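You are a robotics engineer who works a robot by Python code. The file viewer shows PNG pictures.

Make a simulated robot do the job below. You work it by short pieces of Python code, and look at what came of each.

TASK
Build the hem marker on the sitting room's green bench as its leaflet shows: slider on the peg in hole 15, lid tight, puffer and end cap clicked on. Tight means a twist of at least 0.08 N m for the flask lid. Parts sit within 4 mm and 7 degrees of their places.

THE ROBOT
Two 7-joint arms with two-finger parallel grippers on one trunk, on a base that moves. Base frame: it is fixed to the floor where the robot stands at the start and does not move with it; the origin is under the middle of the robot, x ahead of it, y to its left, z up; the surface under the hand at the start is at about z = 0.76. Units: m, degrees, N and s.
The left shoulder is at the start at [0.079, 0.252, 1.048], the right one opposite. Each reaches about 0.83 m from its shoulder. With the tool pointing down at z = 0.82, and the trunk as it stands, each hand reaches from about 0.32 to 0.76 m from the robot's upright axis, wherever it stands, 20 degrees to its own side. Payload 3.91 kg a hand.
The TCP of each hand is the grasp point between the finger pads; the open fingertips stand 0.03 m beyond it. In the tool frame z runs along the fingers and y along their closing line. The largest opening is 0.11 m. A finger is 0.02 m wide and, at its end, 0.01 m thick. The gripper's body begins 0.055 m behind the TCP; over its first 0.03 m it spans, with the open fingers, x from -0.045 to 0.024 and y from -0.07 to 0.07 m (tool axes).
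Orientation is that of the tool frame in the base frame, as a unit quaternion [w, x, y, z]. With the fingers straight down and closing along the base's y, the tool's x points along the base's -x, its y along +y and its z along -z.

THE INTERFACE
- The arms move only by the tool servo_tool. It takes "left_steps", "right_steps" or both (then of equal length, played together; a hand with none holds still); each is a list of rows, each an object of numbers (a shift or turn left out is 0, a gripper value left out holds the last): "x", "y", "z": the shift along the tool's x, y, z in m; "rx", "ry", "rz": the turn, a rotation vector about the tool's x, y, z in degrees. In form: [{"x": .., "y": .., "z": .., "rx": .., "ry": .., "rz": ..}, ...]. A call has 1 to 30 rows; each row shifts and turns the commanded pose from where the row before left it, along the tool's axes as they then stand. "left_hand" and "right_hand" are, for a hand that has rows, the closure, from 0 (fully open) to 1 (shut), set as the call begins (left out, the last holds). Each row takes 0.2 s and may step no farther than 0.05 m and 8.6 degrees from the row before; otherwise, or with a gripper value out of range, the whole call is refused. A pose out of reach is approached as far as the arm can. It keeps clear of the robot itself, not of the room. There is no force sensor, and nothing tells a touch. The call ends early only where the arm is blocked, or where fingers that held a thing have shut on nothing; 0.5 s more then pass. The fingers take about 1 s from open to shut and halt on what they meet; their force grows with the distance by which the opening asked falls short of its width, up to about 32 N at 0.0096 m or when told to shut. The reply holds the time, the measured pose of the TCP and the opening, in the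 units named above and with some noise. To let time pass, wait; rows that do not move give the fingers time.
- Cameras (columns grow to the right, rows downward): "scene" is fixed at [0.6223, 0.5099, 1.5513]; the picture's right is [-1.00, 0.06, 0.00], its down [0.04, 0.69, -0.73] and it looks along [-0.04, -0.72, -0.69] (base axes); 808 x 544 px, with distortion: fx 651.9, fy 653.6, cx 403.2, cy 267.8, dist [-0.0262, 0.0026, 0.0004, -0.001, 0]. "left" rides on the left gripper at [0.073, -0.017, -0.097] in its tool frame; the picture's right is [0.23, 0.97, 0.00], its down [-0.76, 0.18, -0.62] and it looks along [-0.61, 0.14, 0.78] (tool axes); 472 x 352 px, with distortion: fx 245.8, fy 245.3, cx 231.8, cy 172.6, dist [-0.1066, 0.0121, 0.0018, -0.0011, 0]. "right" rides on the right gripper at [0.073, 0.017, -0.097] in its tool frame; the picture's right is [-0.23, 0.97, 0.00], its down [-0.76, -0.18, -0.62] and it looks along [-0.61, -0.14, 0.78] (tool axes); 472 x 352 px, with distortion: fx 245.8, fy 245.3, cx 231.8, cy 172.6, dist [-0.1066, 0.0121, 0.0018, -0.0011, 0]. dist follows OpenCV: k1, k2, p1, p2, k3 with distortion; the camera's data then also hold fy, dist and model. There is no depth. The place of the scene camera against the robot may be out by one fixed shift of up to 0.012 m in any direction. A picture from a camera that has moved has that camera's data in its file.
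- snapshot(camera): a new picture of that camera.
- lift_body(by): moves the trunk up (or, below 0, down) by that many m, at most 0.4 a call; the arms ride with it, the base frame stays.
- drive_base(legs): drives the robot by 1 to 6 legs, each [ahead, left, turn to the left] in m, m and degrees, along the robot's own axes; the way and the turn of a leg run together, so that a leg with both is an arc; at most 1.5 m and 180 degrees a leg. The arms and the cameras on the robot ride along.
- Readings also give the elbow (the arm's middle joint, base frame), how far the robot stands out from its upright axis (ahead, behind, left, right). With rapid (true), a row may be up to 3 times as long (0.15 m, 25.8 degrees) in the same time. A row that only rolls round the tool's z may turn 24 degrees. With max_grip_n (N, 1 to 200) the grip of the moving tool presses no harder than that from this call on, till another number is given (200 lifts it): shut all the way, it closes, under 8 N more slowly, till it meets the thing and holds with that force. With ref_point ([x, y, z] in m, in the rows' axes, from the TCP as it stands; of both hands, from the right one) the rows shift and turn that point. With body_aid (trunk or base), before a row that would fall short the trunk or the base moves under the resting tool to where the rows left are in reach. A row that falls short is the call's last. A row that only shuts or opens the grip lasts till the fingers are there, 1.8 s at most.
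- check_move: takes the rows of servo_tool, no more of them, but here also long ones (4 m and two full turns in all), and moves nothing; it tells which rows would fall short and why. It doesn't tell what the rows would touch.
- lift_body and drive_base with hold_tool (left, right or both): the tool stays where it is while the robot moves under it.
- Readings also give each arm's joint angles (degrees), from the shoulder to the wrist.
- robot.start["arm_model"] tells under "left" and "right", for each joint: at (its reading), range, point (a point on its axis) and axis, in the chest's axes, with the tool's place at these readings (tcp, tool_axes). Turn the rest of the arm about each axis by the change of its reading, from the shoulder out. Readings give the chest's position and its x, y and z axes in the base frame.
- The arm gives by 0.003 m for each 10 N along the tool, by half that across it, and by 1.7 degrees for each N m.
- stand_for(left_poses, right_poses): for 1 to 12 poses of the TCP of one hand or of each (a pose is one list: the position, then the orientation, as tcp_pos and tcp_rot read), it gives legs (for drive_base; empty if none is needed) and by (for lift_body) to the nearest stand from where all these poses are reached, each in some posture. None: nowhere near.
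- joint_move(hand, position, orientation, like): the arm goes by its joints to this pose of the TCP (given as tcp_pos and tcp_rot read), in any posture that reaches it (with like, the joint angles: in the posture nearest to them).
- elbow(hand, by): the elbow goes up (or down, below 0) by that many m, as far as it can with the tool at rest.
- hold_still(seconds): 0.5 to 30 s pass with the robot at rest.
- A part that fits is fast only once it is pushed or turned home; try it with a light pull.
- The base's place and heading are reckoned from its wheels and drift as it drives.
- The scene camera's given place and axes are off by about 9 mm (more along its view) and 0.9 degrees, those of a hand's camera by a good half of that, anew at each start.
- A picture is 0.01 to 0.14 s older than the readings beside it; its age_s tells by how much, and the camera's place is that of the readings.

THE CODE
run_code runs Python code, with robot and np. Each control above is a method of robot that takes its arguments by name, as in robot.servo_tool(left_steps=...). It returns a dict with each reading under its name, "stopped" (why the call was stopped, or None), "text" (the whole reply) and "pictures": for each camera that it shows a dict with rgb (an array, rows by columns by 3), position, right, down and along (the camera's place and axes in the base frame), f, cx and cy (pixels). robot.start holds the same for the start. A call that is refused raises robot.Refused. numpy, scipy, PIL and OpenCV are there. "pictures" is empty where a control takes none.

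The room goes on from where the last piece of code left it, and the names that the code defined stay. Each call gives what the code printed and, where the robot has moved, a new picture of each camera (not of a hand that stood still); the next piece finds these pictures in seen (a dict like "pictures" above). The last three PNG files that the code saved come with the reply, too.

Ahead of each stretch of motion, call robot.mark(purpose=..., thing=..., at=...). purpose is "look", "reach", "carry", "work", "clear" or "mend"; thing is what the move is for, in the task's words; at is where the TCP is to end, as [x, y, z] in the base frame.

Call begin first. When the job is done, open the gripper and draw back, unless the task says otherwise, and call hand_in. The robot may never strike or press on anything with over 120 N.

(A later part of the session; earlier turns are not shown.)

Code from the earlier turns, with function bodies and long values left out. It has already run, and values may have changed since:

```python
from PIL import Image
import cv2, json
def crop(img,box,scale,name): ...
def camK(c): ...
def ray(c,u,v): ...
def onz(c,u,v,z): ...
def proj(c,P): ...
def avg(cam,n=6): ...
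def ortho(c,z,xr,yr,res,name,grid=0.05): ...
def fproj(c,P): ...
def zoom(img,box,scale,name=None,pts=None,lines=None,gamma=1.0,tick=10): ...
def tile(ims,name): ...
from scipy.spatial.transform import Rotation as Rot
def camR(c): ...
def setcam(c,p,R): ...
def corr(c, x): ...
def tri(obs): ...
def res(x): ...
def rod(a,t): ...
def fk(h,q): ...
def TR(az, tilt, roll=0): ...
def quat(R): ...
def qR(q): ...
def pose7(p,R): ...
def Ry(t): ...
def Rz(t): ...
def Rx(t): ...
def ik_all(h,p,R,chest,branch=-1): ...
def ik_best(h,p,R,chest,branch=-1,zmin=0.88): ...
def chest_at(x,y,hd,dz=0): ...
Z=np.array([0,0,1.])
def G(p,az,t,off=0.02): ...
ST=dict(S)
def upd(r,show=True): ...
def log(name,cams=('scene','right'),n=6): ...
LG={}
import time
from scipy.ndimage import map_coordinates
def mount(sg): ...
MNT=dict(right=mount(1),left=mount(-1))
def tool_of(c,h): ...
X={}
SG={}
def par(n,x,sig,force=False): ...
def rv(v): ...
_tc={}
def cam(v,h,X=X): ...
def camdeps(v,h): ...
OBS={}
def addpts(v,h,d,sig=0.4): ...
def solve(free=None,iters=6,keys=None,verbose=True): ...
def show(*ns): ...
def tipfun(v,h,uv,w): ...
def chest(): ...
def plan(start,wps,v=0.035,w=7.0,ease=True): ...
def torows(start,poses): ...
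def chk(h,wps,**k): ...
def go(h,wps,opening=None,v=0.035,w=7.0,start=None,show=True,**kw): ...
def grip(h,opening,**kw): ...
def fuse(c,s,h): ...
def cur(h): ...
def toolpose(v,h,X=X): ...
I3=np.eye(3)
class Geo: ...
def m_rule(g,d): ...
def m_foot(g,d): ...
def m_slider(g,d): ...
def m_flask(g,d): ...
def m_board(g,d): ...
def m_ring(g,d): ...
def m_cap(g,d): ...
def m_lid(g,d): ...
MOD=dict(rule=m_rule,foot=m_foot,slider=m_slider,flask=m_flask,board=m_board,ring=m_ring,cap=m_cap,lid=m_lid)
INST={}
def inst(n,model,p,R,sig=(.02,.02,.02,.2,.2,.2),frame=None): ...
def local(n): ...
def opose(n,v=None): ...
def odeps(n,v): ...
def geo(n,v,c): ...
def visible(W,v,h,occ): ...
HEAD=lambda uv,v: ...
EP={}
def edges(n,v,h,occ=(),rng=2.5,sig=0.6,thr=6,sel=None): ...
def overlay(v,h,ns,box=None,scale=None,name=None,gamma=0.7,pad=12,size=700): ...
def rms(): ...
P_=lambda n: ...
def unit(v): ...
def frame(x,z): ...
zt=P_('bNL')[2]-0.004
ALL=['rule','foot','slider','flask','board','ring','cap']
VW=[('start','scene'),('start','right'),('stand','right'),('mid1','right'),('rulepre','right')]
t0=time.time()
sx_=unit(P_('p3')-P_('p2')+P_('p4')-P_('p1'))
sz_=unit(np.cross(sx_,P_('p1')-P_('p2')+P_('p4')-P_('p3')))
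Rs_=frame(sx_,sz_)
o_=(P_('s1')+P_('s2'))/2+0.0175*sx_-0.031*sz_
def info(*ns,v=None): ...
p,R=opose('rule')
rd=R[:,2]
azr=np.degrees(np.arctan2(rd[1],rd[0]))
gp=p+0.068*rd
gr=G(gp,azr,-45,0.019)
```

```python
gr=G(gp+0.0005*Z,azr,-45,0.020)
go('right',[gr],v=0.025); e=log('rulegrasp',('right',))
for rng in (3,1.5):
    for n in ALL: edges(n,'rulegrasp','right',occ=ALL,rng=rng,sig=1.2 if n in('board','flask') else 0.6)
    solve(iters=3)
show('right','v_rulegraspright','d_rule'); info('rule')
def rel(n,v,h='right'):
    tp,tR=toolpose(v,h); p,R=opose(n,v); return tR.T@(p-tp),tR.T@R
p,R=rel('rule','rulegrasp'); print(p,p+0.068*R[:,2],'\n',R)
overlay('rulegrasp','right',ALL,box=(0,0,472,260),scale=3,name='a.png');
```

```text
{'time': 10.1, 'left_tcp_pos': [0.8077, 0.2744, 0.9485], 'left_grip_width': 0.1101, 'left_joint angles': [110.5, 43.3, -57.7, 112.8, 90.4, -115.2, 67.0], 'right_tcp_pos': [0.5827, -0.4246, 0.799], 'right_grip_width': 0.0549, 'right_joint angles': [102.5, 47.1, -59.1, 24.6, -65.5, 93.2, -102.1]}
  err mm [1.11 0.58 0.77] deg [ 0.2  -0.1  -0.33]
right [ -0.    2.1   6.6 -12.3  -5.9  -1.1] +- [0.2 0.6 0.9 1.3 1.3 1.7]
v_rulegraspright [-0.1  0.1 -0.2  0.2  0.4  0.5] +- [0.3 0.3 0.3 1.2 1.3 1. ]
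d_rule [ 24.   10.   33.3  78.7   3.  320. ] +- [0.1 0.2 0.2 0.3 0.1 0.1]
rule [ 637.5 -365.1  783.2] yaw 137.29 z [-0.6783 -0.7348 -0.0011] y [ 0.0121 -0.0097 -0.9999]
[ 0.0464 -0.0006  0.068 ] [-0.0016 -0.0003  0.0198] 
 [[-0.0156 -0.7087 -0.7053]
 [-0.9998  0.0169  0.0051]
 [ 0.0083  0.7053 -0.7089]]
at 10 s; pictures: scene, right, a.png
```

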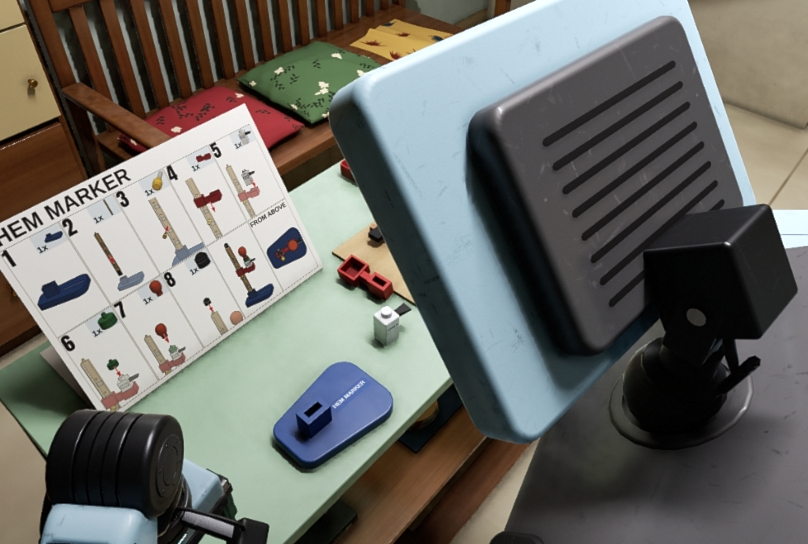

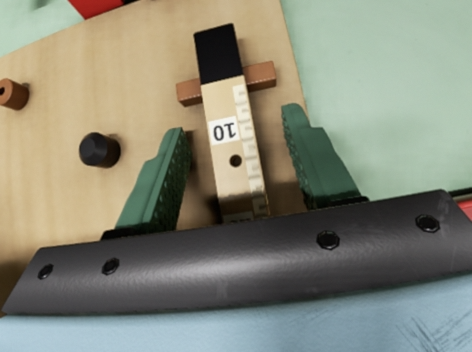

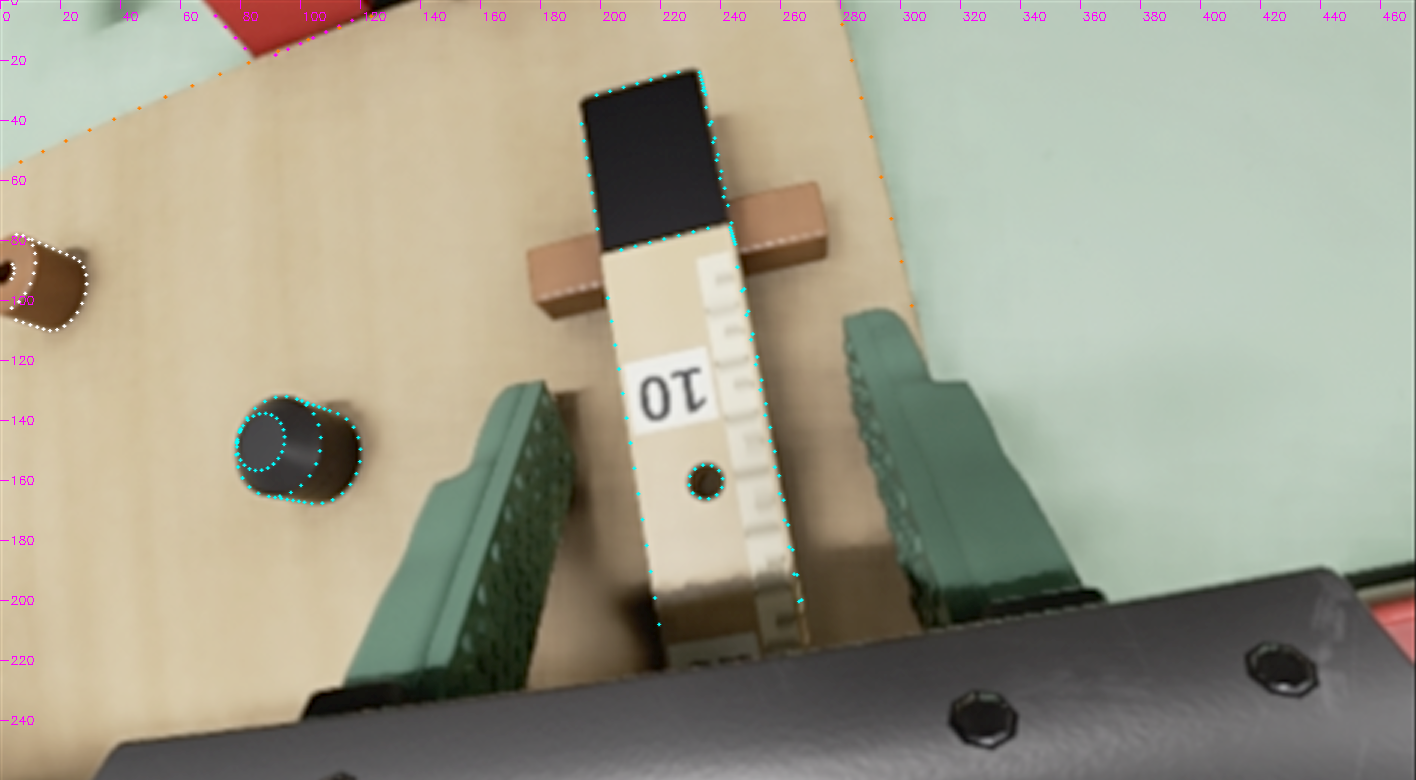

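```python
grip('right',0)
fp,fR=opose('foot')
robot.mark(purpose='carry',thing='rule into the socket of the foot',at=list(map(float,G(fp+0.035*Z,-44.2,45)[0])))
lift=G(gp+0.05*Z-0.01*rd,azr,-40,0.020)
go('right',[lift],v=0.025); e=log('rulelift',('right',))
p,R=rel('rule','rulegrasp'); inst('ruleH','rule',p,R,sig=(.001,.001,.001,.03,.03,.03),frame='right')
REST=['foot','slider','flask','board','ring','cap']
def fit(v,ns,cams=('right',),occ=None,rngs=(3,1.5),free=None,iters=3):
    for rng in rngs:
        for h in cams:
            for n in ns: edges(n,v,h,occ=occ or ns,rng=rng,sig=1.2 if n in('board','flask') else 0.6)
        solve(free=free,iters=iters)
fit('rulelift',REST+['ruleH'])
show('o_ruleH','v_ruleliftright')
overlay('rulelift','right',REST+['ruleH'],box=(0,0,472,260),scale=3,name='a.png');
def tool_for(n,p,R):
    lp,lR=local(n); tR=R@lR.T; return p-tR@lp,tR
tgt=tool_for('ruleH',fp+0.03*Z-0.0*fR[:,1],fR)
midp=G([0.63,-0.19,0.94],-90,10)
chk('right',[midp,tgt,tool_for('ruleH',fp-0.035*Z,fR)])
lp,lR=local('ruleH')
for p,R in plan(cur('right'),[midp,tgt])[::2]: print(p,'foot',p+R@lp,'top',p+R@(lp+0.32*lR[:,2]),'cam',p+R@MNT['right'][0])
```

```text
{'time': 10.8, 'left_tcp_pos': [0.8079, 0.2744, 0.9484], 'left_grip_width': 0.1101, 'left_joint angles': [110.5, 43.3, -57.7, 112.8, 90.4, -115.2, 67.0], 'right_tcp_pos': [0.5825, -0.4244, 0.799], 'right_grip_width': 0.023, 'right_joint angles': [102.5, 47.1, -59.1, 24.6, -65.6, 93.3, -102.2]}
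{'time': 12.0, 'left_tcp_pos': [0.8079, 0.2745, 0.9484], 'left_grip_width': 0.1101, 'left_joint angles': [110.5, 43.3, -57.7, 112.8, 90.4, -115.2, 67.0], 'right_tcp_pos': [0.5903, -0.4169, 0.8488], 'right_grip_width': 0.0232, 'right_joint angles': [105.5, 53.0, -60.4, 40.8, -68.6, 92.1, -89.6]}
  err mm [0.93 0.53 0.78] deg [-0.09  0.16 -0.12]
o_ruleH [ 0.1  0.5 -0.2  9.2  2.6 14.7] +- [ 0.3  0.2  0.7 11.6 11.5 11.8]
v_ruleliftright [ 0.2  0.2  0.1 -0.1  0.2  0. ] +- [0.3 0.3 0.3 1.2 1.2 1. ]
21 rows: every row is in reach
[ 0.5911 -0.4048  0.8589] foot [ 0.6423 -0.3458  0.8332] top [ 0.4352 -0.586   0.8759] cam [ 0.6025 -0.4151  0.9804]
[ 0.5963 -0.3574  0.895 ] foot [ 0.6365 -0.2973  0.8558] top [ 0.4706 -0.5526  0.9542] cam [ 0.6156 -0.3444  1.0152]
[ 0.6038 -0.3095  0.9246] foot [ 0.6324 -0.2523  0.8729] top [ 0.5124 -0.5068  1.0254] cam [ 0.6275 -0.273   1.039 ]
[ 0.6132 -0.2613  0.9462] foot [ 0.6299 -0.2107  0.8836] top [ 0.5581 -0.4485  1.0853] cam [ 0.6373 -0.2022  1.0507]
[ 0.6239 -0.2127  0.958 ] foot [ 0.6294 -0.1721  0.8867] top [ 0.6053 -0.3783  1.1302] cam [ 0.6445 -0.1334  1.0489]
[ 0.6358 -0.1638  0.9596] foot [ 0.635  -0.1347  0.8827] top [ 0.6431 -0.3009  1.156 ] cam [ 0.6429 -0.0689  1.0365]
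[ 0.6509 -0.1145  0.9575] foot [ 0.6504 -0.0963  0.8773] top [ 0.6687 -0.221   1.1714] cam [ 0.6356 -0.0107  1.0205]
[ 0.6692 -0.0648  0.9513] foot [ 0.671  -0.0576  0.8694] top [ 0.6906 -0.1373  1.1787] cam [0.6313 0.0417 0.9982]
[ 0.6899 -0.0147  0.9388] foot [ 0.6962 -0.018   0.8569] top [ 0.7078 -0.0516  1.1749] cam [0.6305 0.0881 0.9685]
[0.7066 0.0232 0.924 ] foot [0.7174 0.0126 0.8432] top [0.7174 0.0126 1.1632] cam [0.6325 0.1191 0.9406]
at 12 s; pictures: scene, right, a.png
```

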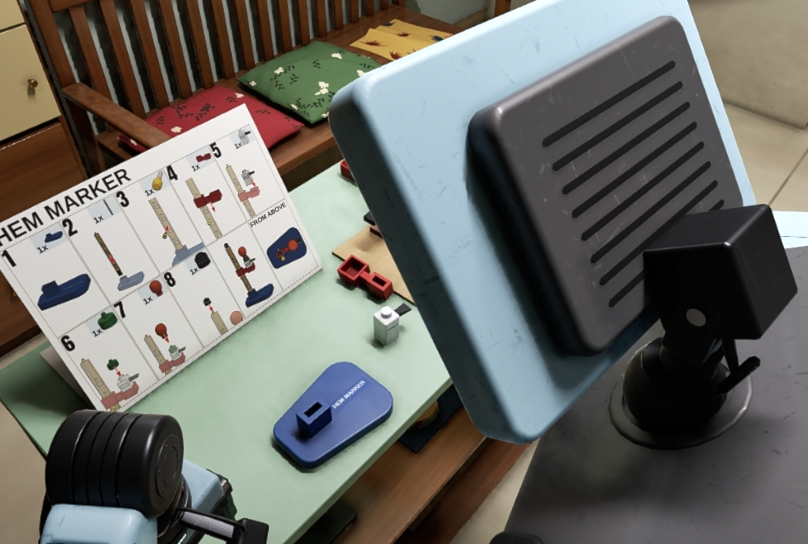

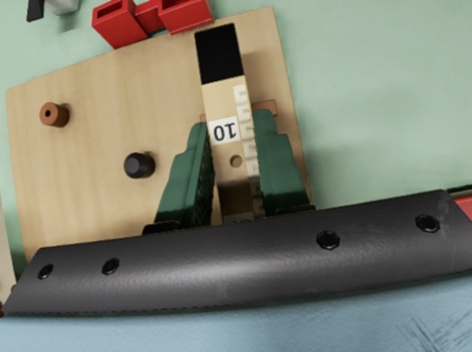

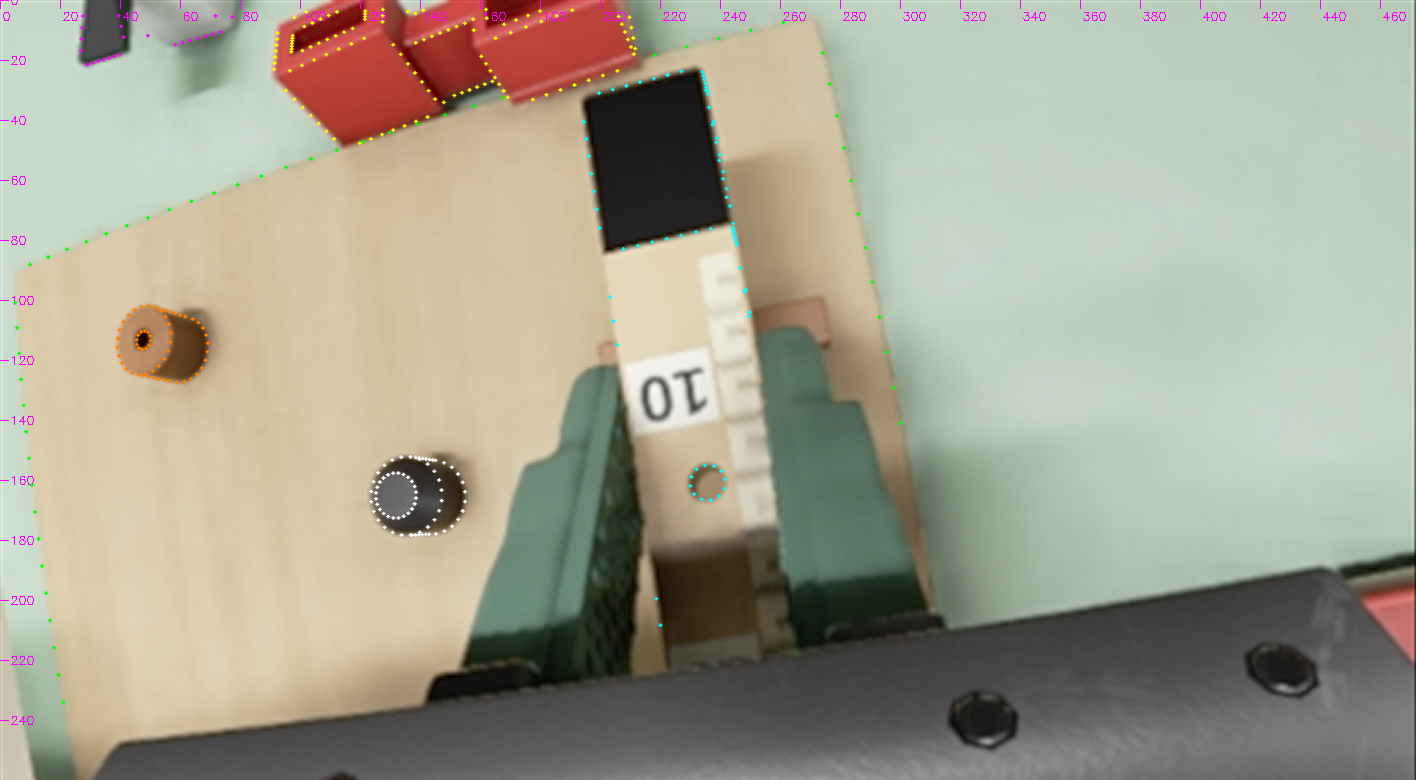

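```python
tgt=tool_for('ruleH',fp+0.025*Z-0.03*fR[:,1]+0.035*fR[:,0],fR)
midp=G([0.625,-0.2,0.94],-90,10)
go('right',[midp,tgt]); e=log('ruleapp')
camdeps('ruleapp','right')
overlay('ruleapp','right',REST+['ruleH'],box=(0,0,472,260),scale=3,name='a.png');
overlay('ruleapp','scene',['ruleH','foot'],box=(230,130,430,450),scale=4,name='b.png');
```

```text
{'time': 16.2, 'left_tcp_pos': [0.8079, 0.2743, 0.9484], 'left_grip_width': 0.1101, 'left_joint angles': [110.3, 43.3, -57.8, 112.8, 90.3, -115.1, 66.9], 'right_tcp_pos': [0.6602, 0.0195, 0.9209], 'right_grip_width': 0.0232, 'right_joint angles': [138.1, 19.3, -102.2, 128.2, -120.6, 100.9, -56.5]}
  err mm [0.24 0.8  1.55] deg [ 0.15 -0.09 -0.18]
at 16 s; pictures: scene, right, a.png, b.png
```

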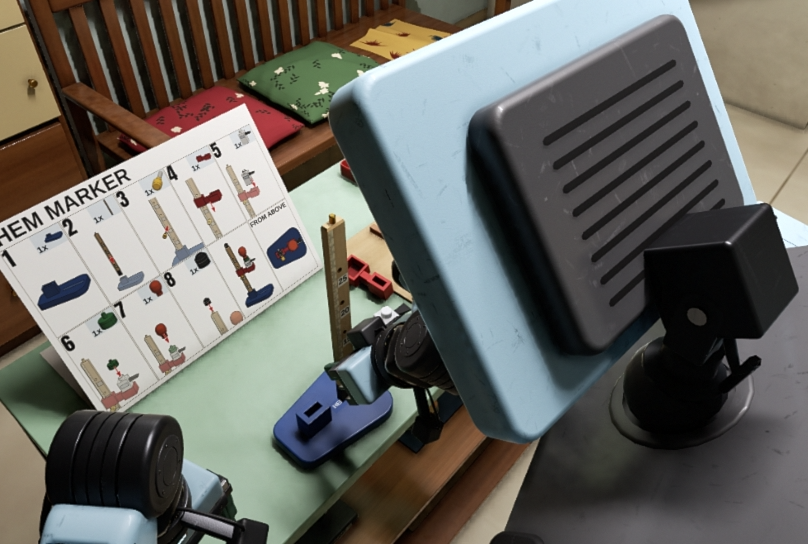

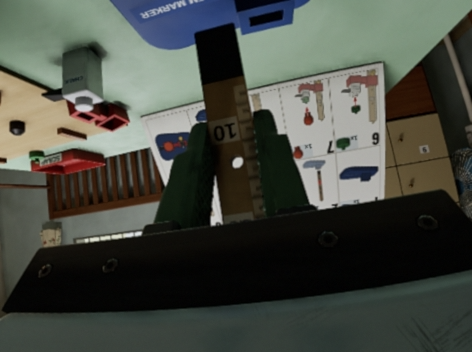

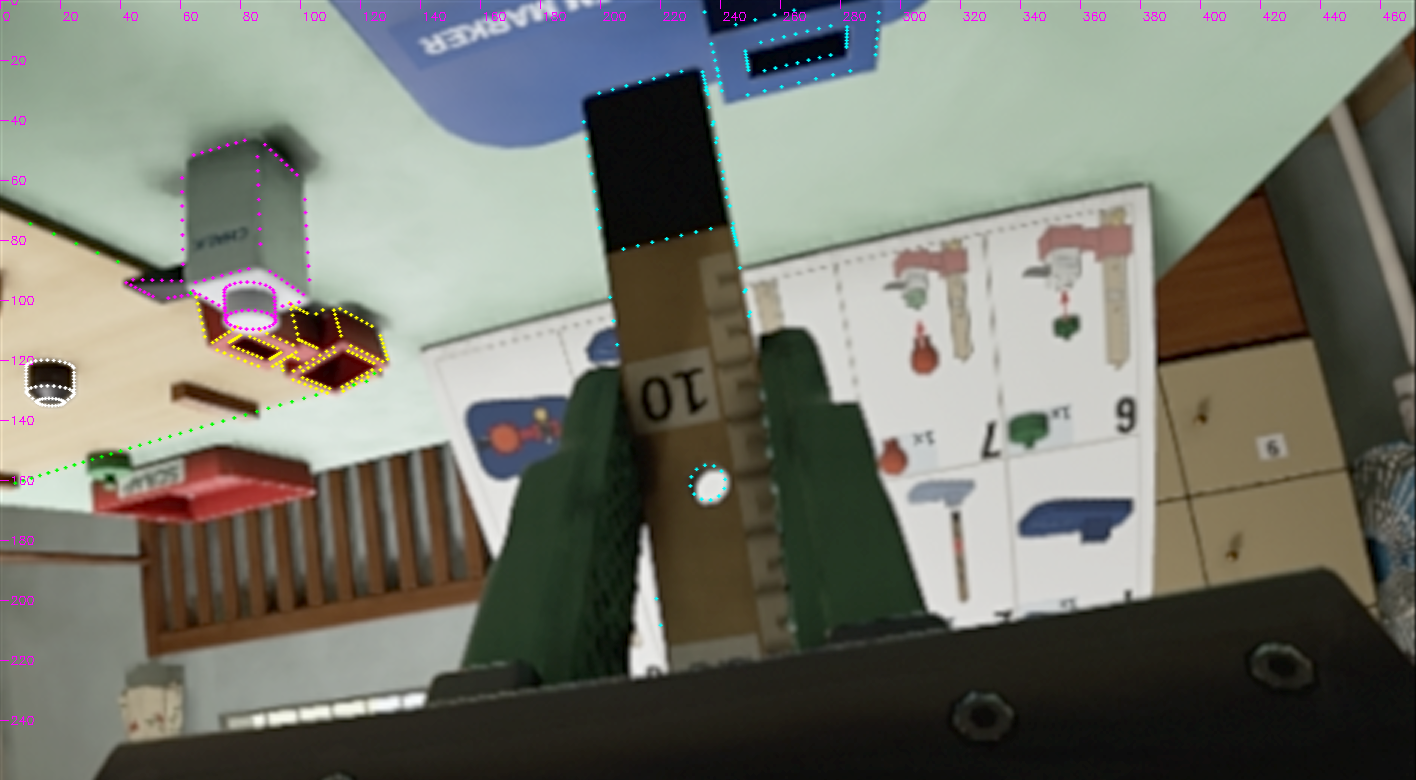

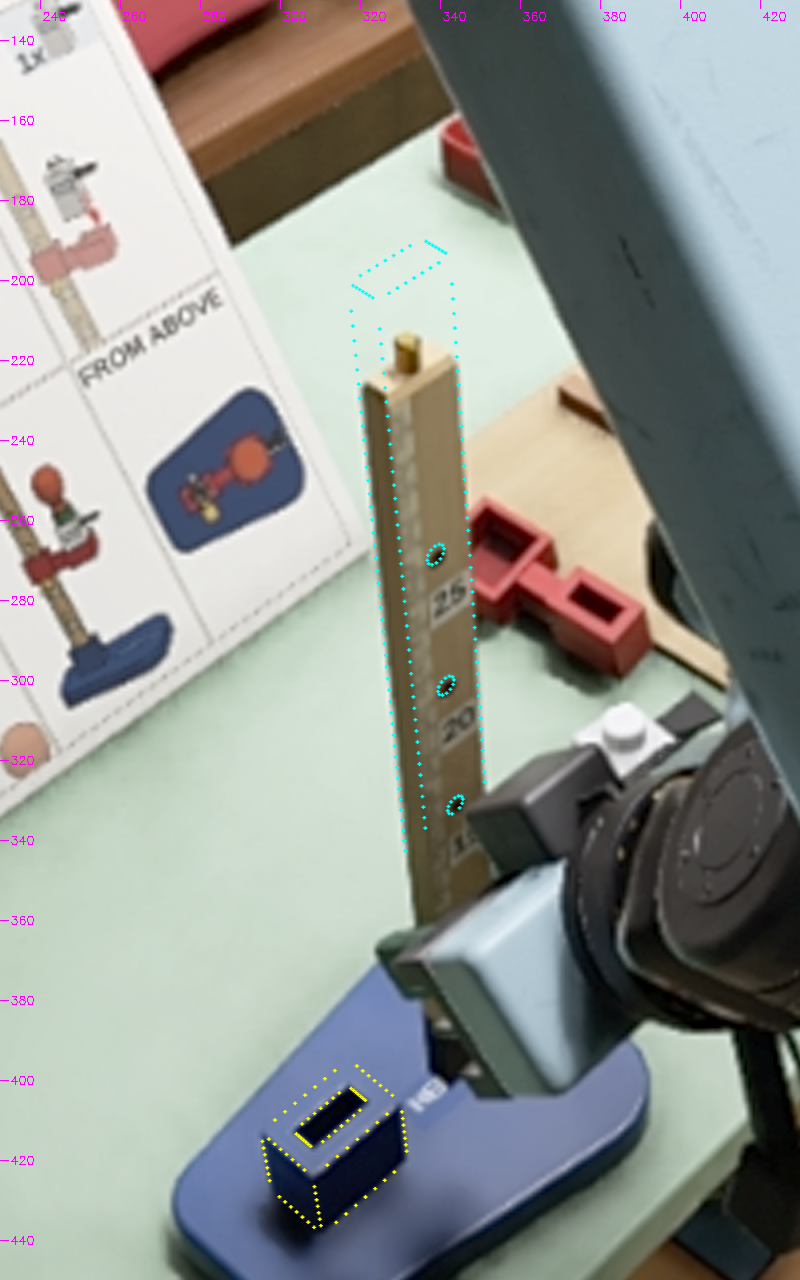

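```python
def m_rule(g,d):
    w,t,sh,h10,hr,L,sr,sl=d
    g.box(0,w,t,0,sh); g.box(0,w,t,sh,L,nz=60,bottom=False)
    for i in range(4): g.circ((0,-t/2,h10+0.05*i),1,hr,12)
    g.cone(sr,L,sr,L+sl)
MOD['rule']=m_rule
par('d_rule',np.r_[X['d_rule'][:5],0.291,0.003,0.008],[.002,.002,.003,.003,.001,.005,.001,.003],True)
for v,h in VW+[('rulegrasp','right')]: edges('rule',v,h,occ=ALL,rng=1.2)
edges('ruleH','rulelift','right',rng=1.2)
SG['o_ruleH'][:]=[.001,.001,.001,.02,.02,.02]
for rng in (3.5,2,1.3):
    for n in REST+['ruleH']: edges(n,'ruleapp','right',occ=REST+['ruleH'],rng=rng,sig=1.2 if n in('board','flask') else 0.6)
    for n in ['foot','ruleH']: edges(n,'ruleapp','scene',occ=['foot','ruleH'],rng=min(rng,2))
    solve(iters=3)
show('right','scene','tip','d_rule','d_foot','o_ruleH',*[k for k in X if k.startswith('v_') and k.endswith('right')]); info('foot','board','flask'); info('ruleH',v='ruleapp'); print(local('ruleH'))
tile([overlay('ruleapp','right',['ruleH','foot'],box=(180,0,310,100),scale=7),overlay('ruleapp','scene',['ruleH','foot'],box=(305,205,365,340),scale=6)],'a.png')
```

```text
right [ -0.2   2.1   6.  -12.6  -5.2  -1.4] +- [0.2 0.4 0.6 1.2 1.1 1.3]
scene [ -0.9   4.9   2.   -3.4  -7.1 -20.6] +- [1.4 1.5 1.8 1.4 1.3 1.6]
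tip [ 9.6 29.3  0.4] +- [0.1 0.6 0.2]
d_rule [ 23.8  10.   33.5  79.    3.1 292.3   3.2   7.5] +- [0.1 0.1 0.1 0.2 0.1 0.5 0.2 0.4]
d_foot [24.3 10.  39.4 25.6 34.2] +- [0.2 0.2 0.2 0.2 0.5]
o_ruleH [ 0.4  0.6 -0.5  1.   3.9  7.2] +- [0.3 0.2 0.5 5.5 3.3 5.9]
v_startright [-0.  -0.   0.2 -0.4  0.7  0.1] +- [0.5 0.5 0.3 1.1 1.3 1.5]
v_standright [-0.2 -0.2  0.5 -0.2 -0.4 -0.9] +- [0.4 0.3 0.3 1.  1.2 0.8]
v_mid1right [ 0.2 -0.1  0.   0.1 -0.3 -0.5] +- [0.3 0.3 0.3 1.4 1.3 1. ]
v_rulepreright [-0.  -0.1 -0.1 -0.4 -0.4 -0.4] +- [0.3 0.3 0.3 1.1 1.2 0.9]
v_rulegraspright [-0.1  0.1 -0.3  0.4  0.3  0.3] +- [0.3 0.3 0.3 1.2 1.3 0.9]
v_ruleliftright [ 0.2  0.2  0.1  0.2  0.2 -0. ] +- [0.3 0.3 0.3 1.2 1.2 1. ]
v_ruleappright [-0.1  0.1 -0.5 -1.3  0.3  0.4] +- [0.4 0.4 0.4 1.  1.2 1.1]
foot [717.4  12.9 813.8] yaw -134.49 z [-0.0001  0.      1.    ] y [ 0.7134 -0.7008  0.0001]
board [ 499.2 -154.6  766.4] yaw -132.72 z [-0.0002 -0.0002  1.    ] y [ 0.7346 -0.6785  0.    ]
flask [ 617.2 -156.1  760.6] yaw -140.32 z [-0.0002 -0.0001  1.    ] y [ 0.6384 -0.7697  0.    ]
ruleH [671.5   9.8 839.3] yaw -133.74 z [-0.0008 -0.0026  1.    ] y [ 0.7225 -0.6913 -0.0012]
(array([ 0.0468, -0.0001,  0.0675]), array([[-0.0084, -0.7061, -0.708 ],
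       [-0.9999,  0.0111,  0.0008],
       [ 0.0073,  0.708 , -0.7062]]))
at 16 s; pictures: a.png
```

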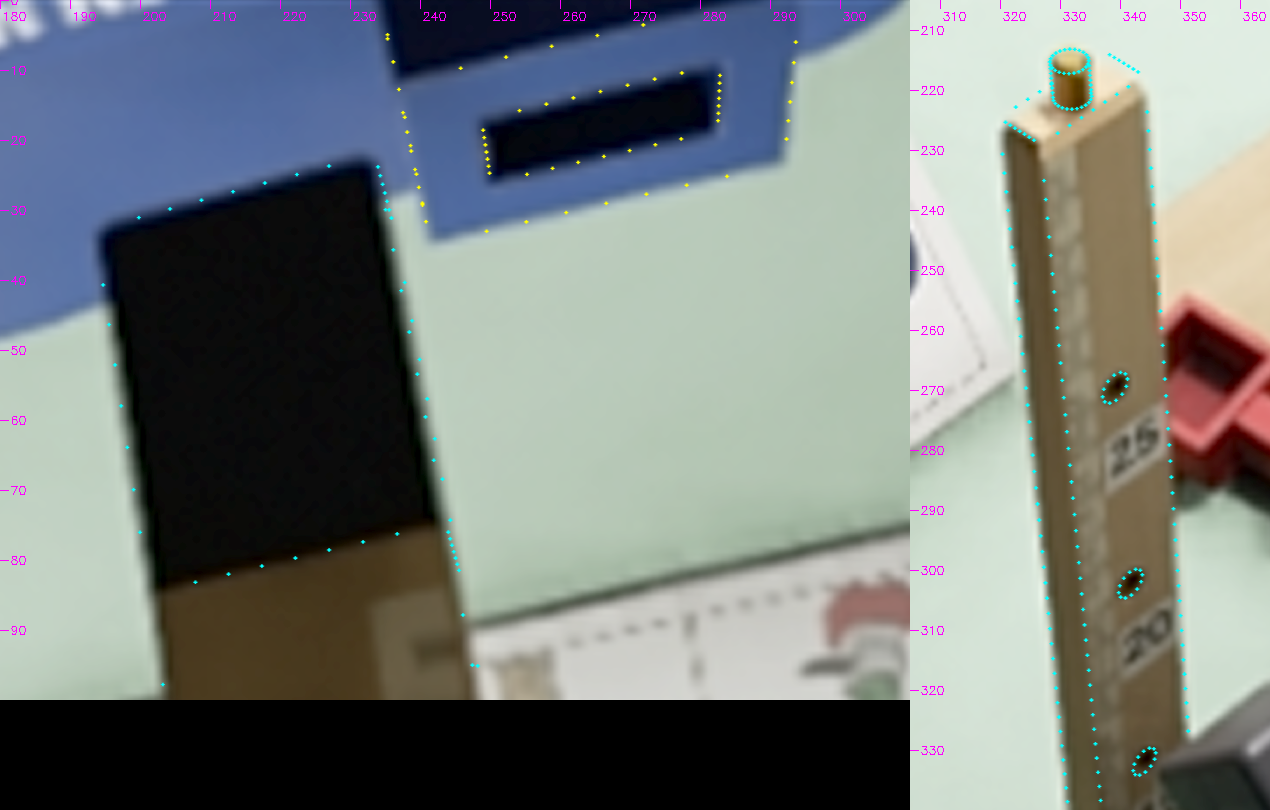

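```python
OBS['c','ruleSq']=(['o_ruleH'],lambda:local('ruleH')[1][1,1:]/0.004)
solve(iters=2)
fp,fR=opose('foot')
go('right',[tool_for('ruleH',fp+0.011*Z-0.005*fR[:,1]+0.006*fR[:,0],fR),tool_for('ruleH',fp+0.004*Z,fR)],start=toolpose('ruleapp','right'),v=0.015); e=log('ruleover',n=10)
def fitv(v,hand,scene,rngs=(3,1.5,1.2),h='right',free=None,occ=()):
    for rng in rngs:
        for n in hand: edges(n,v,h,occ=list(hand)+list(occ),rng=rng,sig=1.2 if n in('board','flask') else 0.6)
        for n in scene: edges(n,v,'scene',occ=list(scene)+list(occ),rng=min(rng,2))
        solve(iters=2,free=free)
def relto(a,b,v):
    pa,Ra=opose(a,v); pb,Rb=opose(b,v); print(a,'in',b,np.round(Rb.T@(pa-pb)*1000,2),'deg',np.round(np.degrees(Rot.from_matrix(Rb.T@Ra).as_rotvec()),2))
fitv('ruleover',REST+['ruleH'],['foot','ruleH'])
relto('ruleH','foot','ruleover'); show('v_ruleoverright','o_ruleH')
tile([overlay('ruleover','right',['ruleH','foot'],box=(170,0,270,90),scale=8,gamma=.5),overlay('ruleover','scene',['ruleH','foot'],box=(285,370,345,445),scale=9,gamma=.5)],'a.png')
```

```text
{'time': 17.5, 'left_tcp_pos': [0.8079, 0.2745, 0.9484], 'left_grip_width': 0.1101, 'left_joint angles': [110.3, 43.3, -57.8, 112.8, 90.3, -115.1, 66.9], 'right_tcp_pos': [0.7073, 0.0242, 0.8984], 'right_grip_width': 0.0232, 'right_joint angles': [135.3, 15.1, -104.6, 118.1, -124.3, 96.9, -60.4]}
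  err mm [ 0.43  0.27 -0.45] deg [-0.21  0.1   0.2 ]
ruleH in foot [ 0.   -0.22  4.18] deg [ 0.04 -0.07  0.18]
v_ruleoverright [-0.4 -0.1  0.2  0.6 -1.7  0.3] +- [0.3 0.3 0.3 0.9 1.  1. ]
o_ruleH [ 0.4  0.7 -0.8  6.9  5.7 15.1] +- [0.3 0.2 0.5 2.6 2.8 2.8]
at 18 s; pictures: scene, right, a.png
```

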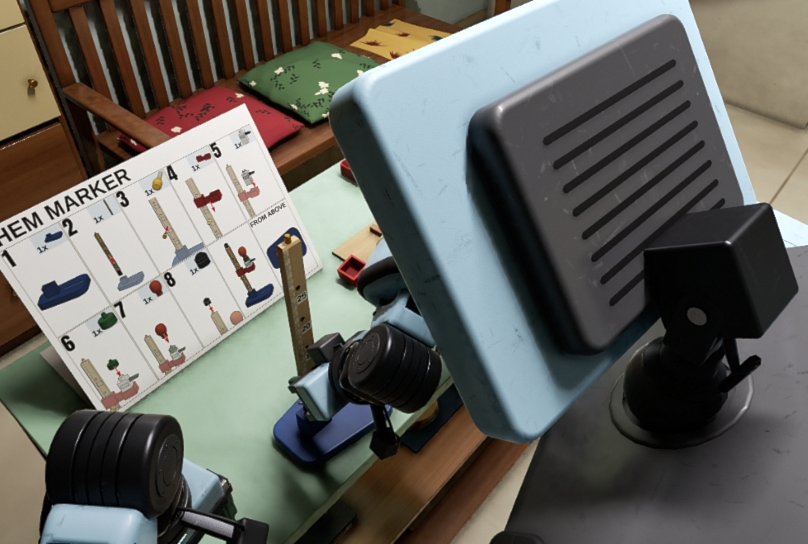

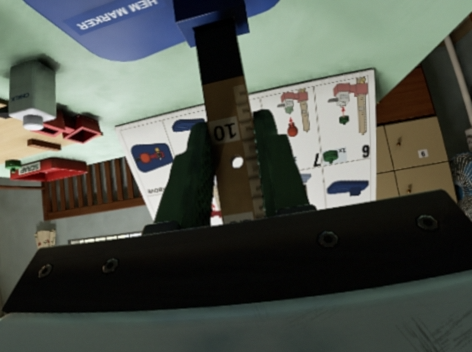

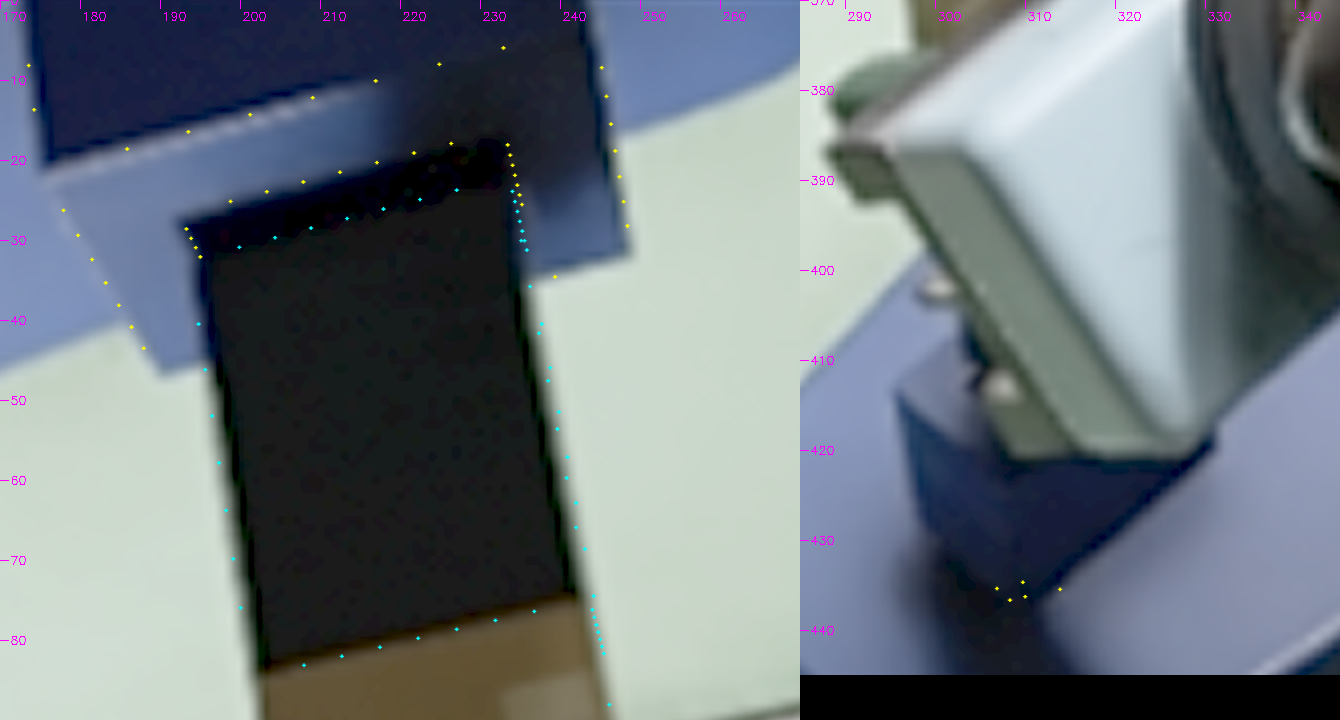

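```python
fp,fR=opose('foot')
go('right',[tool_for('ruleH',fp-0.005*Z,fR)],start=toolpose('ruleover','right'),v=0.003); e=log('rulein1',n=6)
p,R=local('ruleH'); inst('ruleH2','rule',p,R,sig=(.002,.002,.002,.03,.03,.03),frame='right')
fitv('rulein1',REST+['ruleH2'],['ruleH2'],free=['o_ruleH2','v_rulein1right'])
relto('ruleH2','foot','rulein1'); show('v_rulein1right','o_ruleH2')
overlay('rulein1','right',['ruleH2','foot'],box=(160,0,280,100),scale=8,gamma=.5,name='a.png');
```

```text
{'time': 18.8, 'left_tcp_pos': [0.8079, 0.2744, 0.9484], 'left_grip_width': 0.1101, 'left_joint angles': [110.3, 43.3, -57.8, 112.8, 90.3, -115.1, 66.9], 'right_tcp_pos': [0.7075, 0.0229, 0.8885], 'right_grip_width': 0.0232, 'right_joint angles': [134.4, 15.0, -105.4, 118.0, -125.4, 96.5, -59.8]}
  err mm [-0.15 -0.45 -0.7 ] deg [-0.    0.12  0.17]
ruleH2 in foot [ 0.21 -0.06 -5.39] deg [-0.   -0.15  0.12]
v_rulein1right [ 0.1  0.3  0.2 -0.8 -0.4 -0.6] +- [0.2 0.2 0.2 0.6 1.2 0.7]
o_ruleH2 [-0.   0.  -0.1  0.7 -0.5 -0.4] +- [0.2 0.1 0.3 6.7 1.7 6.7]
at 19 s; pictures: scene, right, a.png
```

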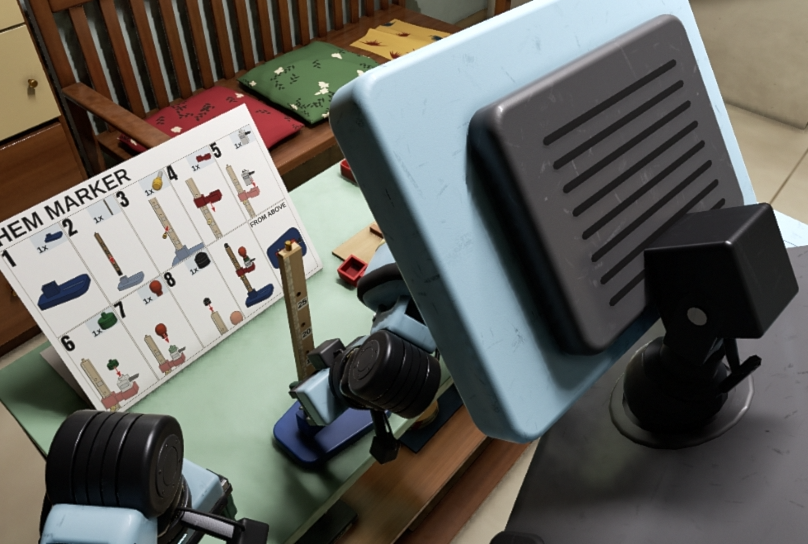

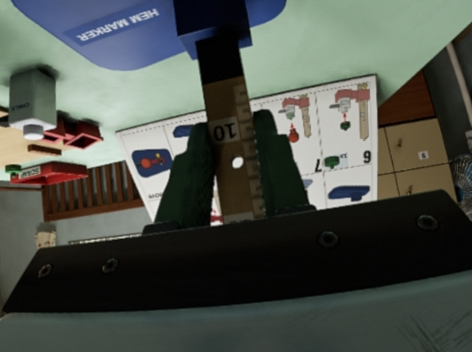

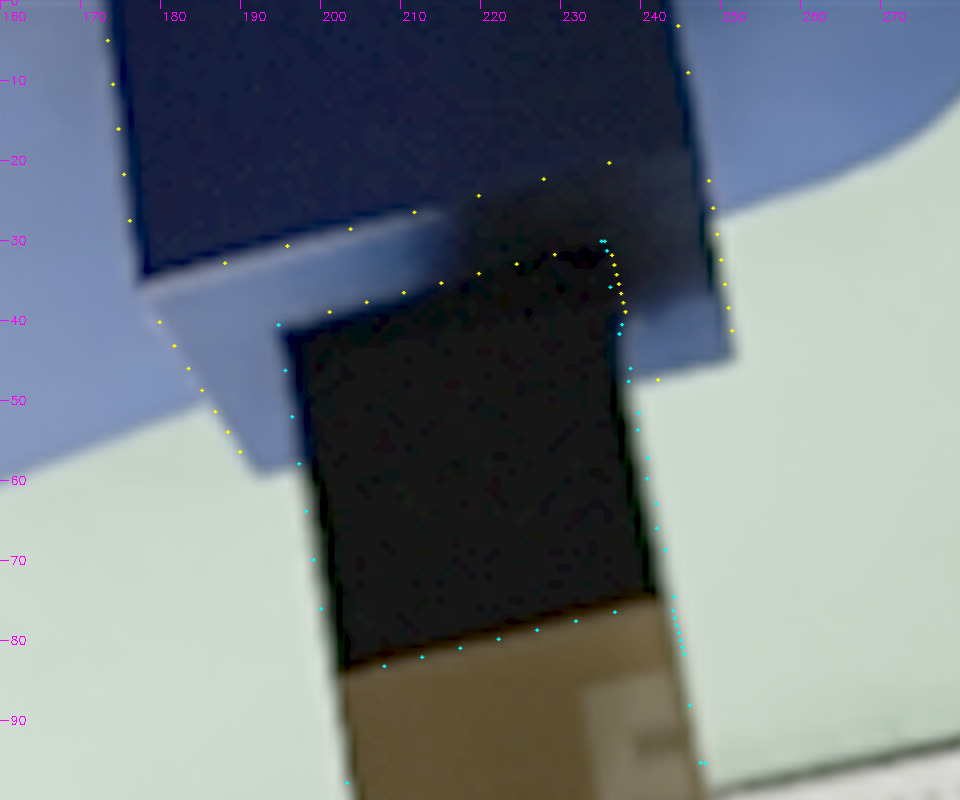

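```python
t=tool_for('ruleH',fp-0.037*Z,fR)
robot.mark(purpose='work',thing='press the rule home in the foot',at=list(map(float,t[0])))
go('right',[t],v=0.005); e=log('rulein2',n=6)
p,R=local('ruleH'); inst('ruleH3','rule',p,R,sig=(.002,.002,.002,.03,.03,.03),frame='right')
fitv('rulein2',REST+['ruleH3'],['ruleH3'],free=['o_ruleH3','v_rulein2right'])
relto('ruleH3','foot','rulein2'); show('v_rulein2right','o_ruleH3')
overlay('rulein2','right',['ruleH3','foot'],box=(140,0,300,180),scale=6,gamma=.5,name='a.png');
```

```text
{'time': 20.6, 'left_tcp_pos': [0.8073, 0.2745, 0.9488], 'left_grip_width': 0.1101, 'left_joint angles': [110.3, 43.3, -57.8, 112.8, 90.2, -115.1, 66.9], 'right_tcp_pos': [0.7067, 0.0232, 0.8615], 'right_grip_width': 0.0232, 'right_joint angles': [131.7, 14.1, -108.1, 117.3, -128.9, 95.7, -57.9]}
  err mm [-0.3   0.13  3.99] deg [-0.19 -0.12  0.15]
ruleH3 in foot [ -0.42  -0.46 -32.91] deg [ 0.14 -0.07  0.44]
v_rulein2right [ 0.3  0.3 -0.2 -0.2 -0.5 -1.1] +- [0.2 0.2 0.2 0.6 1.2 0.7]
o_ruleH3 [ 0.1  0.2 -0.5 -4.1  2.  -4.6] +- [0.3 0.1 0.4 7.5 1.9 7.4]
at 21 s; pictures: scene, right, a.png
```

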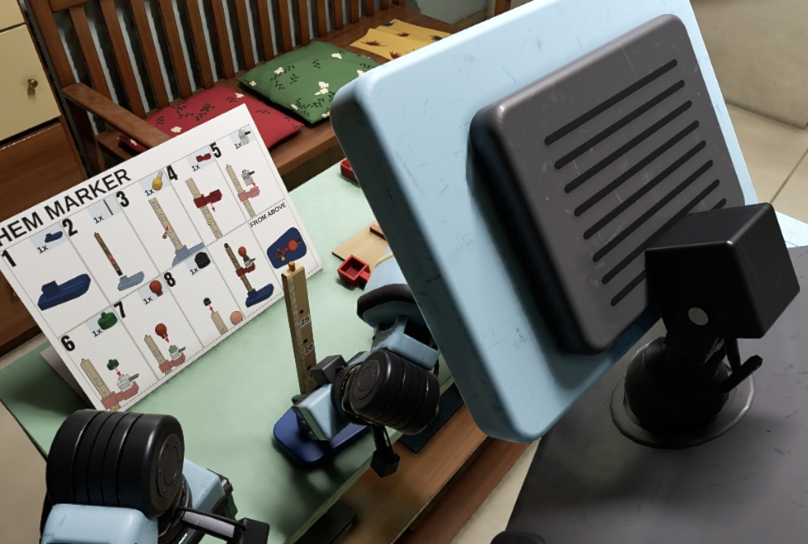

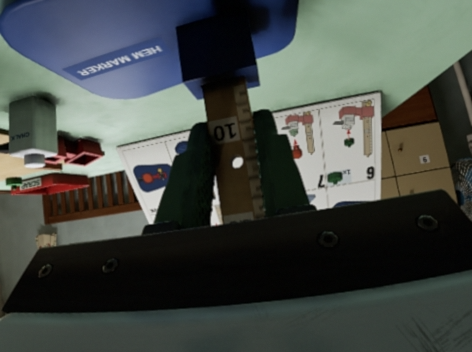

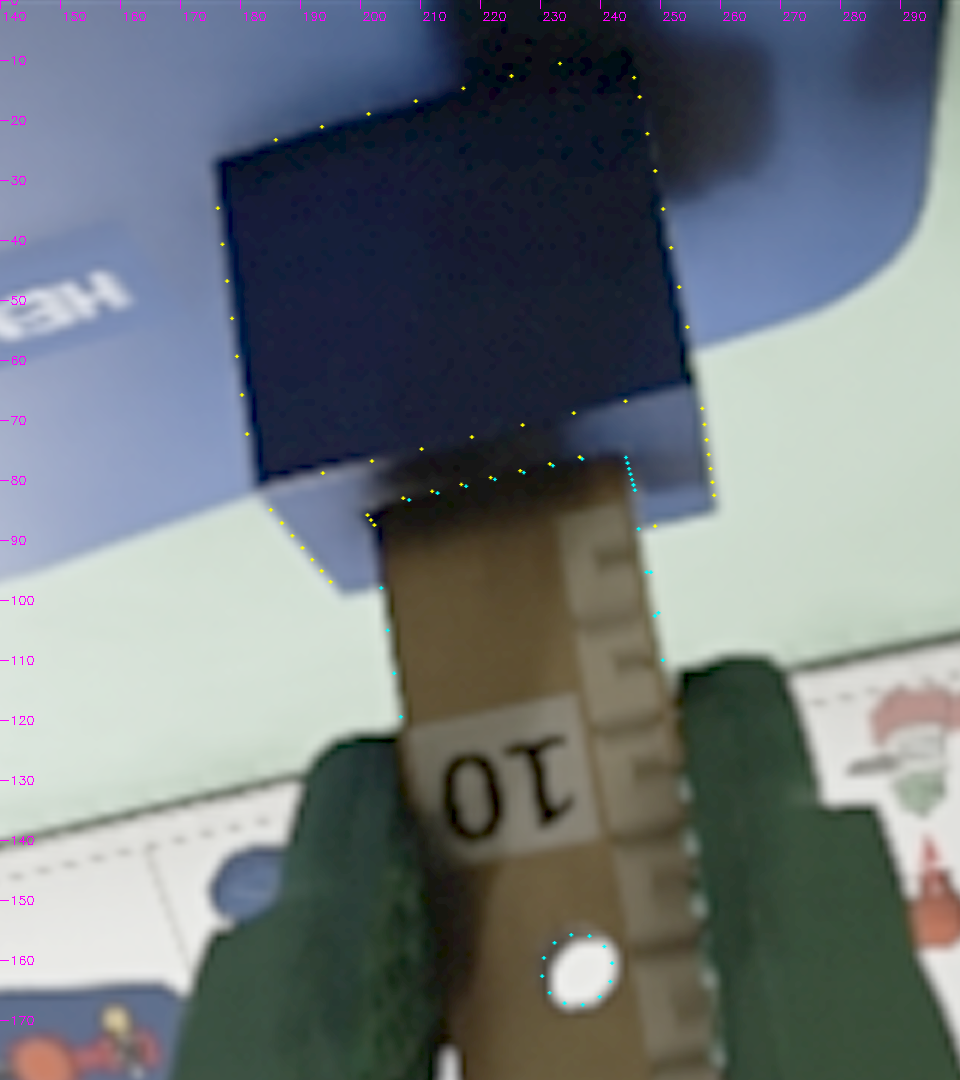

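```python
t=tool_for('ruleH',fp-0.0305*Z,fR)
robot.mark(purpose='work',thing='light pull on the rule',at=list(map(float,t[0])))
go('right',[t],v=0.003); e=log('rulepull',n=6)
p,R=local('ruleH'); inst('ruleH4','rule',p,R,sig=(.002,.002,.002,.03,.03,.03),frame='right')
inst('footP','foot',fp,fR,sig=(.001,.001,.003,.01,.01,.01))
fitv('rulepull',REST[1:]+['footP','ruleH4'],['ruleH4'],free=['o_ruleH4','o_footP','v_rulepullright'],rngs=(4,2,1.2))
relto('ruleH4','foot','rulepull'); relto('ruleH4','footP','rulepull'); show('v_rulepullright','o_ruleH4','o_footP')
tile([zoom(LG[v]['right']['rgb'],(160,0,280,130),6,gamma=.5) for v in('rulein2','rulepull')],'a.png')
```

```text
{'time': 21.7, 'left_tcp_pos': [0.8077, 0.2744, 0.9486], 'left_grip_width': 0.1101, 'left_joint angles': [110.3, 43.3, -57.7, 112.8, 90.3, -115.1, 66.9], 'right_tcp_pos': [0.708, 0.0231, 0.8645], 'right_grip_width': 0.0232, 'right_joint angles': [132.0, 14.2, -107.7, 117.1, -128.1, 95.5, -58.6]}
  err mm [ 0.63 -0.1   0.56] deg [-0.02  0.45  0.2 ]
ruleH4 in foot [ -0.31  -0.58 -30.15] deg [-0.21 -0.46  0.79]
ruleH4 in footP [ -0.16  -0.3  -30.65] deg [-0.2  -0.53  0.76]
v_rulepullright [ 0.   0.4 -0.5  0.5 -0.4 -0.8] +- [0.2 0.3 0.3 0.9 1.3 0.9]
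o_ruleH4 [ 0.   0.  -0.5 -5.7 -1.8 -9.8] +- [0.3 0.2 0.4 7.6 2.2 7.6]
o_footP [-0.1  0.3  0.5  0.9 -0.8  0.5] +- [0.3 0.4 0.4 6.8 6.6 7.5]
at 22 s; pictures: scene, a.png
```

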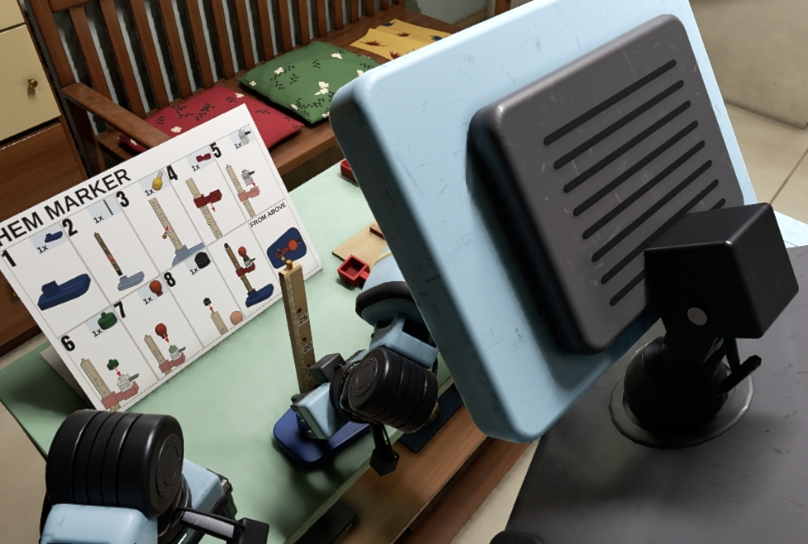

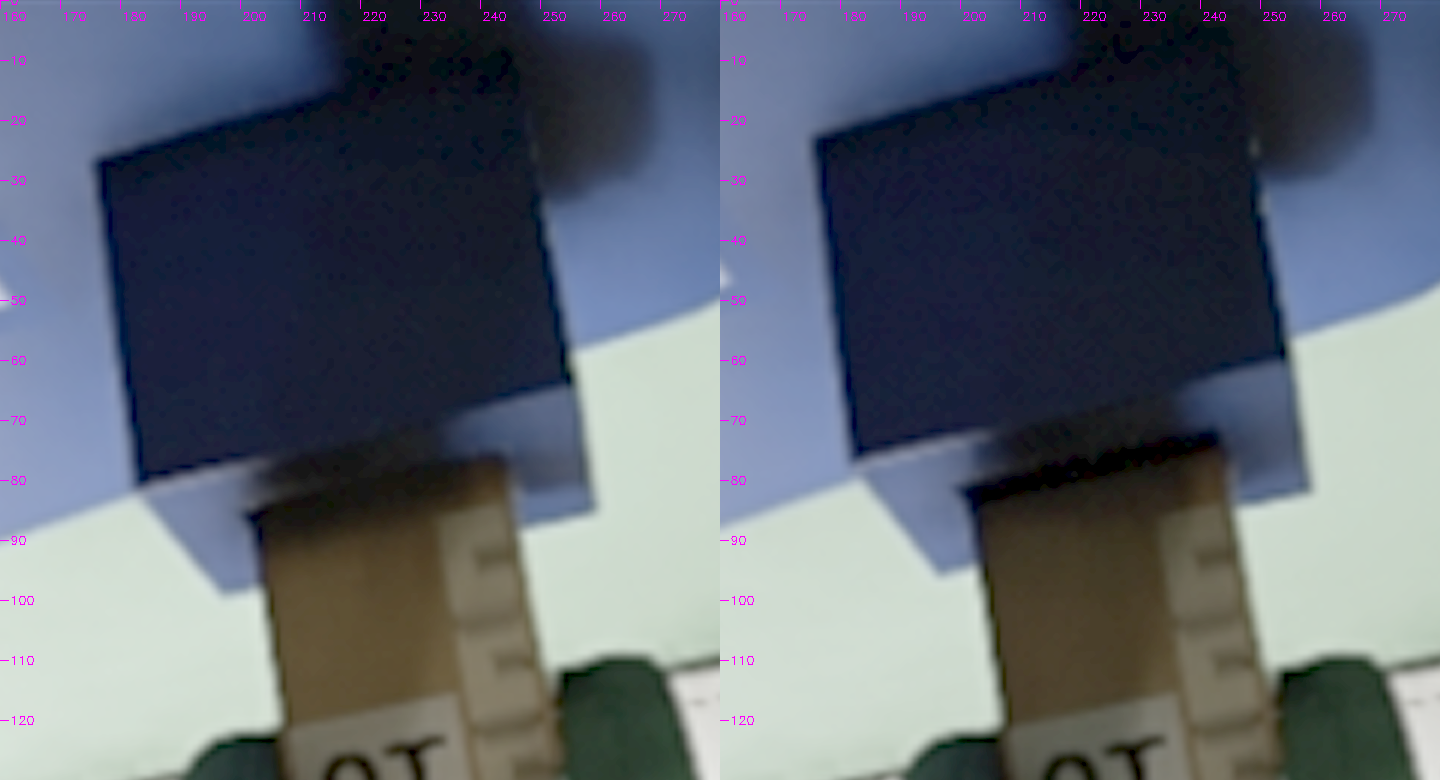

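```python
t=tool_for('ruleH',fp-0.0395*Z,fR)
robot.mark(purpose='work',thing='press the rule home in the foot',at=list(map(float,t[0])))
go('right',[t],v=0.003); e=log('rulein3',n=6)
p,R=local('ruleH3'); inst('ruleH5','rule',p,R,sig=(.002,.002,.002,.03,.03,.03),frame='right')
fitv('rulein3',REST+['ruleH5'],['ruleH5'],free=['o_ruleH5','v_rulein3right'])
relto('ruleH5','foot','rulein3'); show('v_rulein3right','o_ruleH5')
tile([zoom(LG[v]['right']['rgb'],(160,0,280,180),5,gamma=.5) for v in('rulein2','rulein3')],'a.png')
```

```text
{'time': 22.9, 'left_tcp_pos': [0.8072, 0.2746, 0.9488], 'left_grip_width': 0.1101, 'left_joint angles': [110.3, 43.3, -57.8, 112.8, 90.2, -115.1, 66.9], 'right_tcp_pos': [0.7069, 0.0251, 0.8612], 'right_grip_width': 0.0232, 'right_joint angles': [131.6, 14.0, -108.1, 117.3, -129.2, 95.9, -57.7]}
  err mm [-0.36  1.09  6.65] deg [-0.32 -0.31  0.01]
ruleH5 in foot [ -0.53  -0.41 -32.85] deg [ 0.35 -0.    0.58]
v_rulein3right [ 0.1 -0.4 -0.4 -0.4 -0.4  0.3] +- [0.2 0.2 0.2 0.6 1.2 0.7]
o_ruleH5 [-0.1  0.   0.  -2.9  0.1 -2.1] +- [0.3 0.2 0.4 7.6 2.  7.5]
at 23 s; pictures: scene, a.png
```

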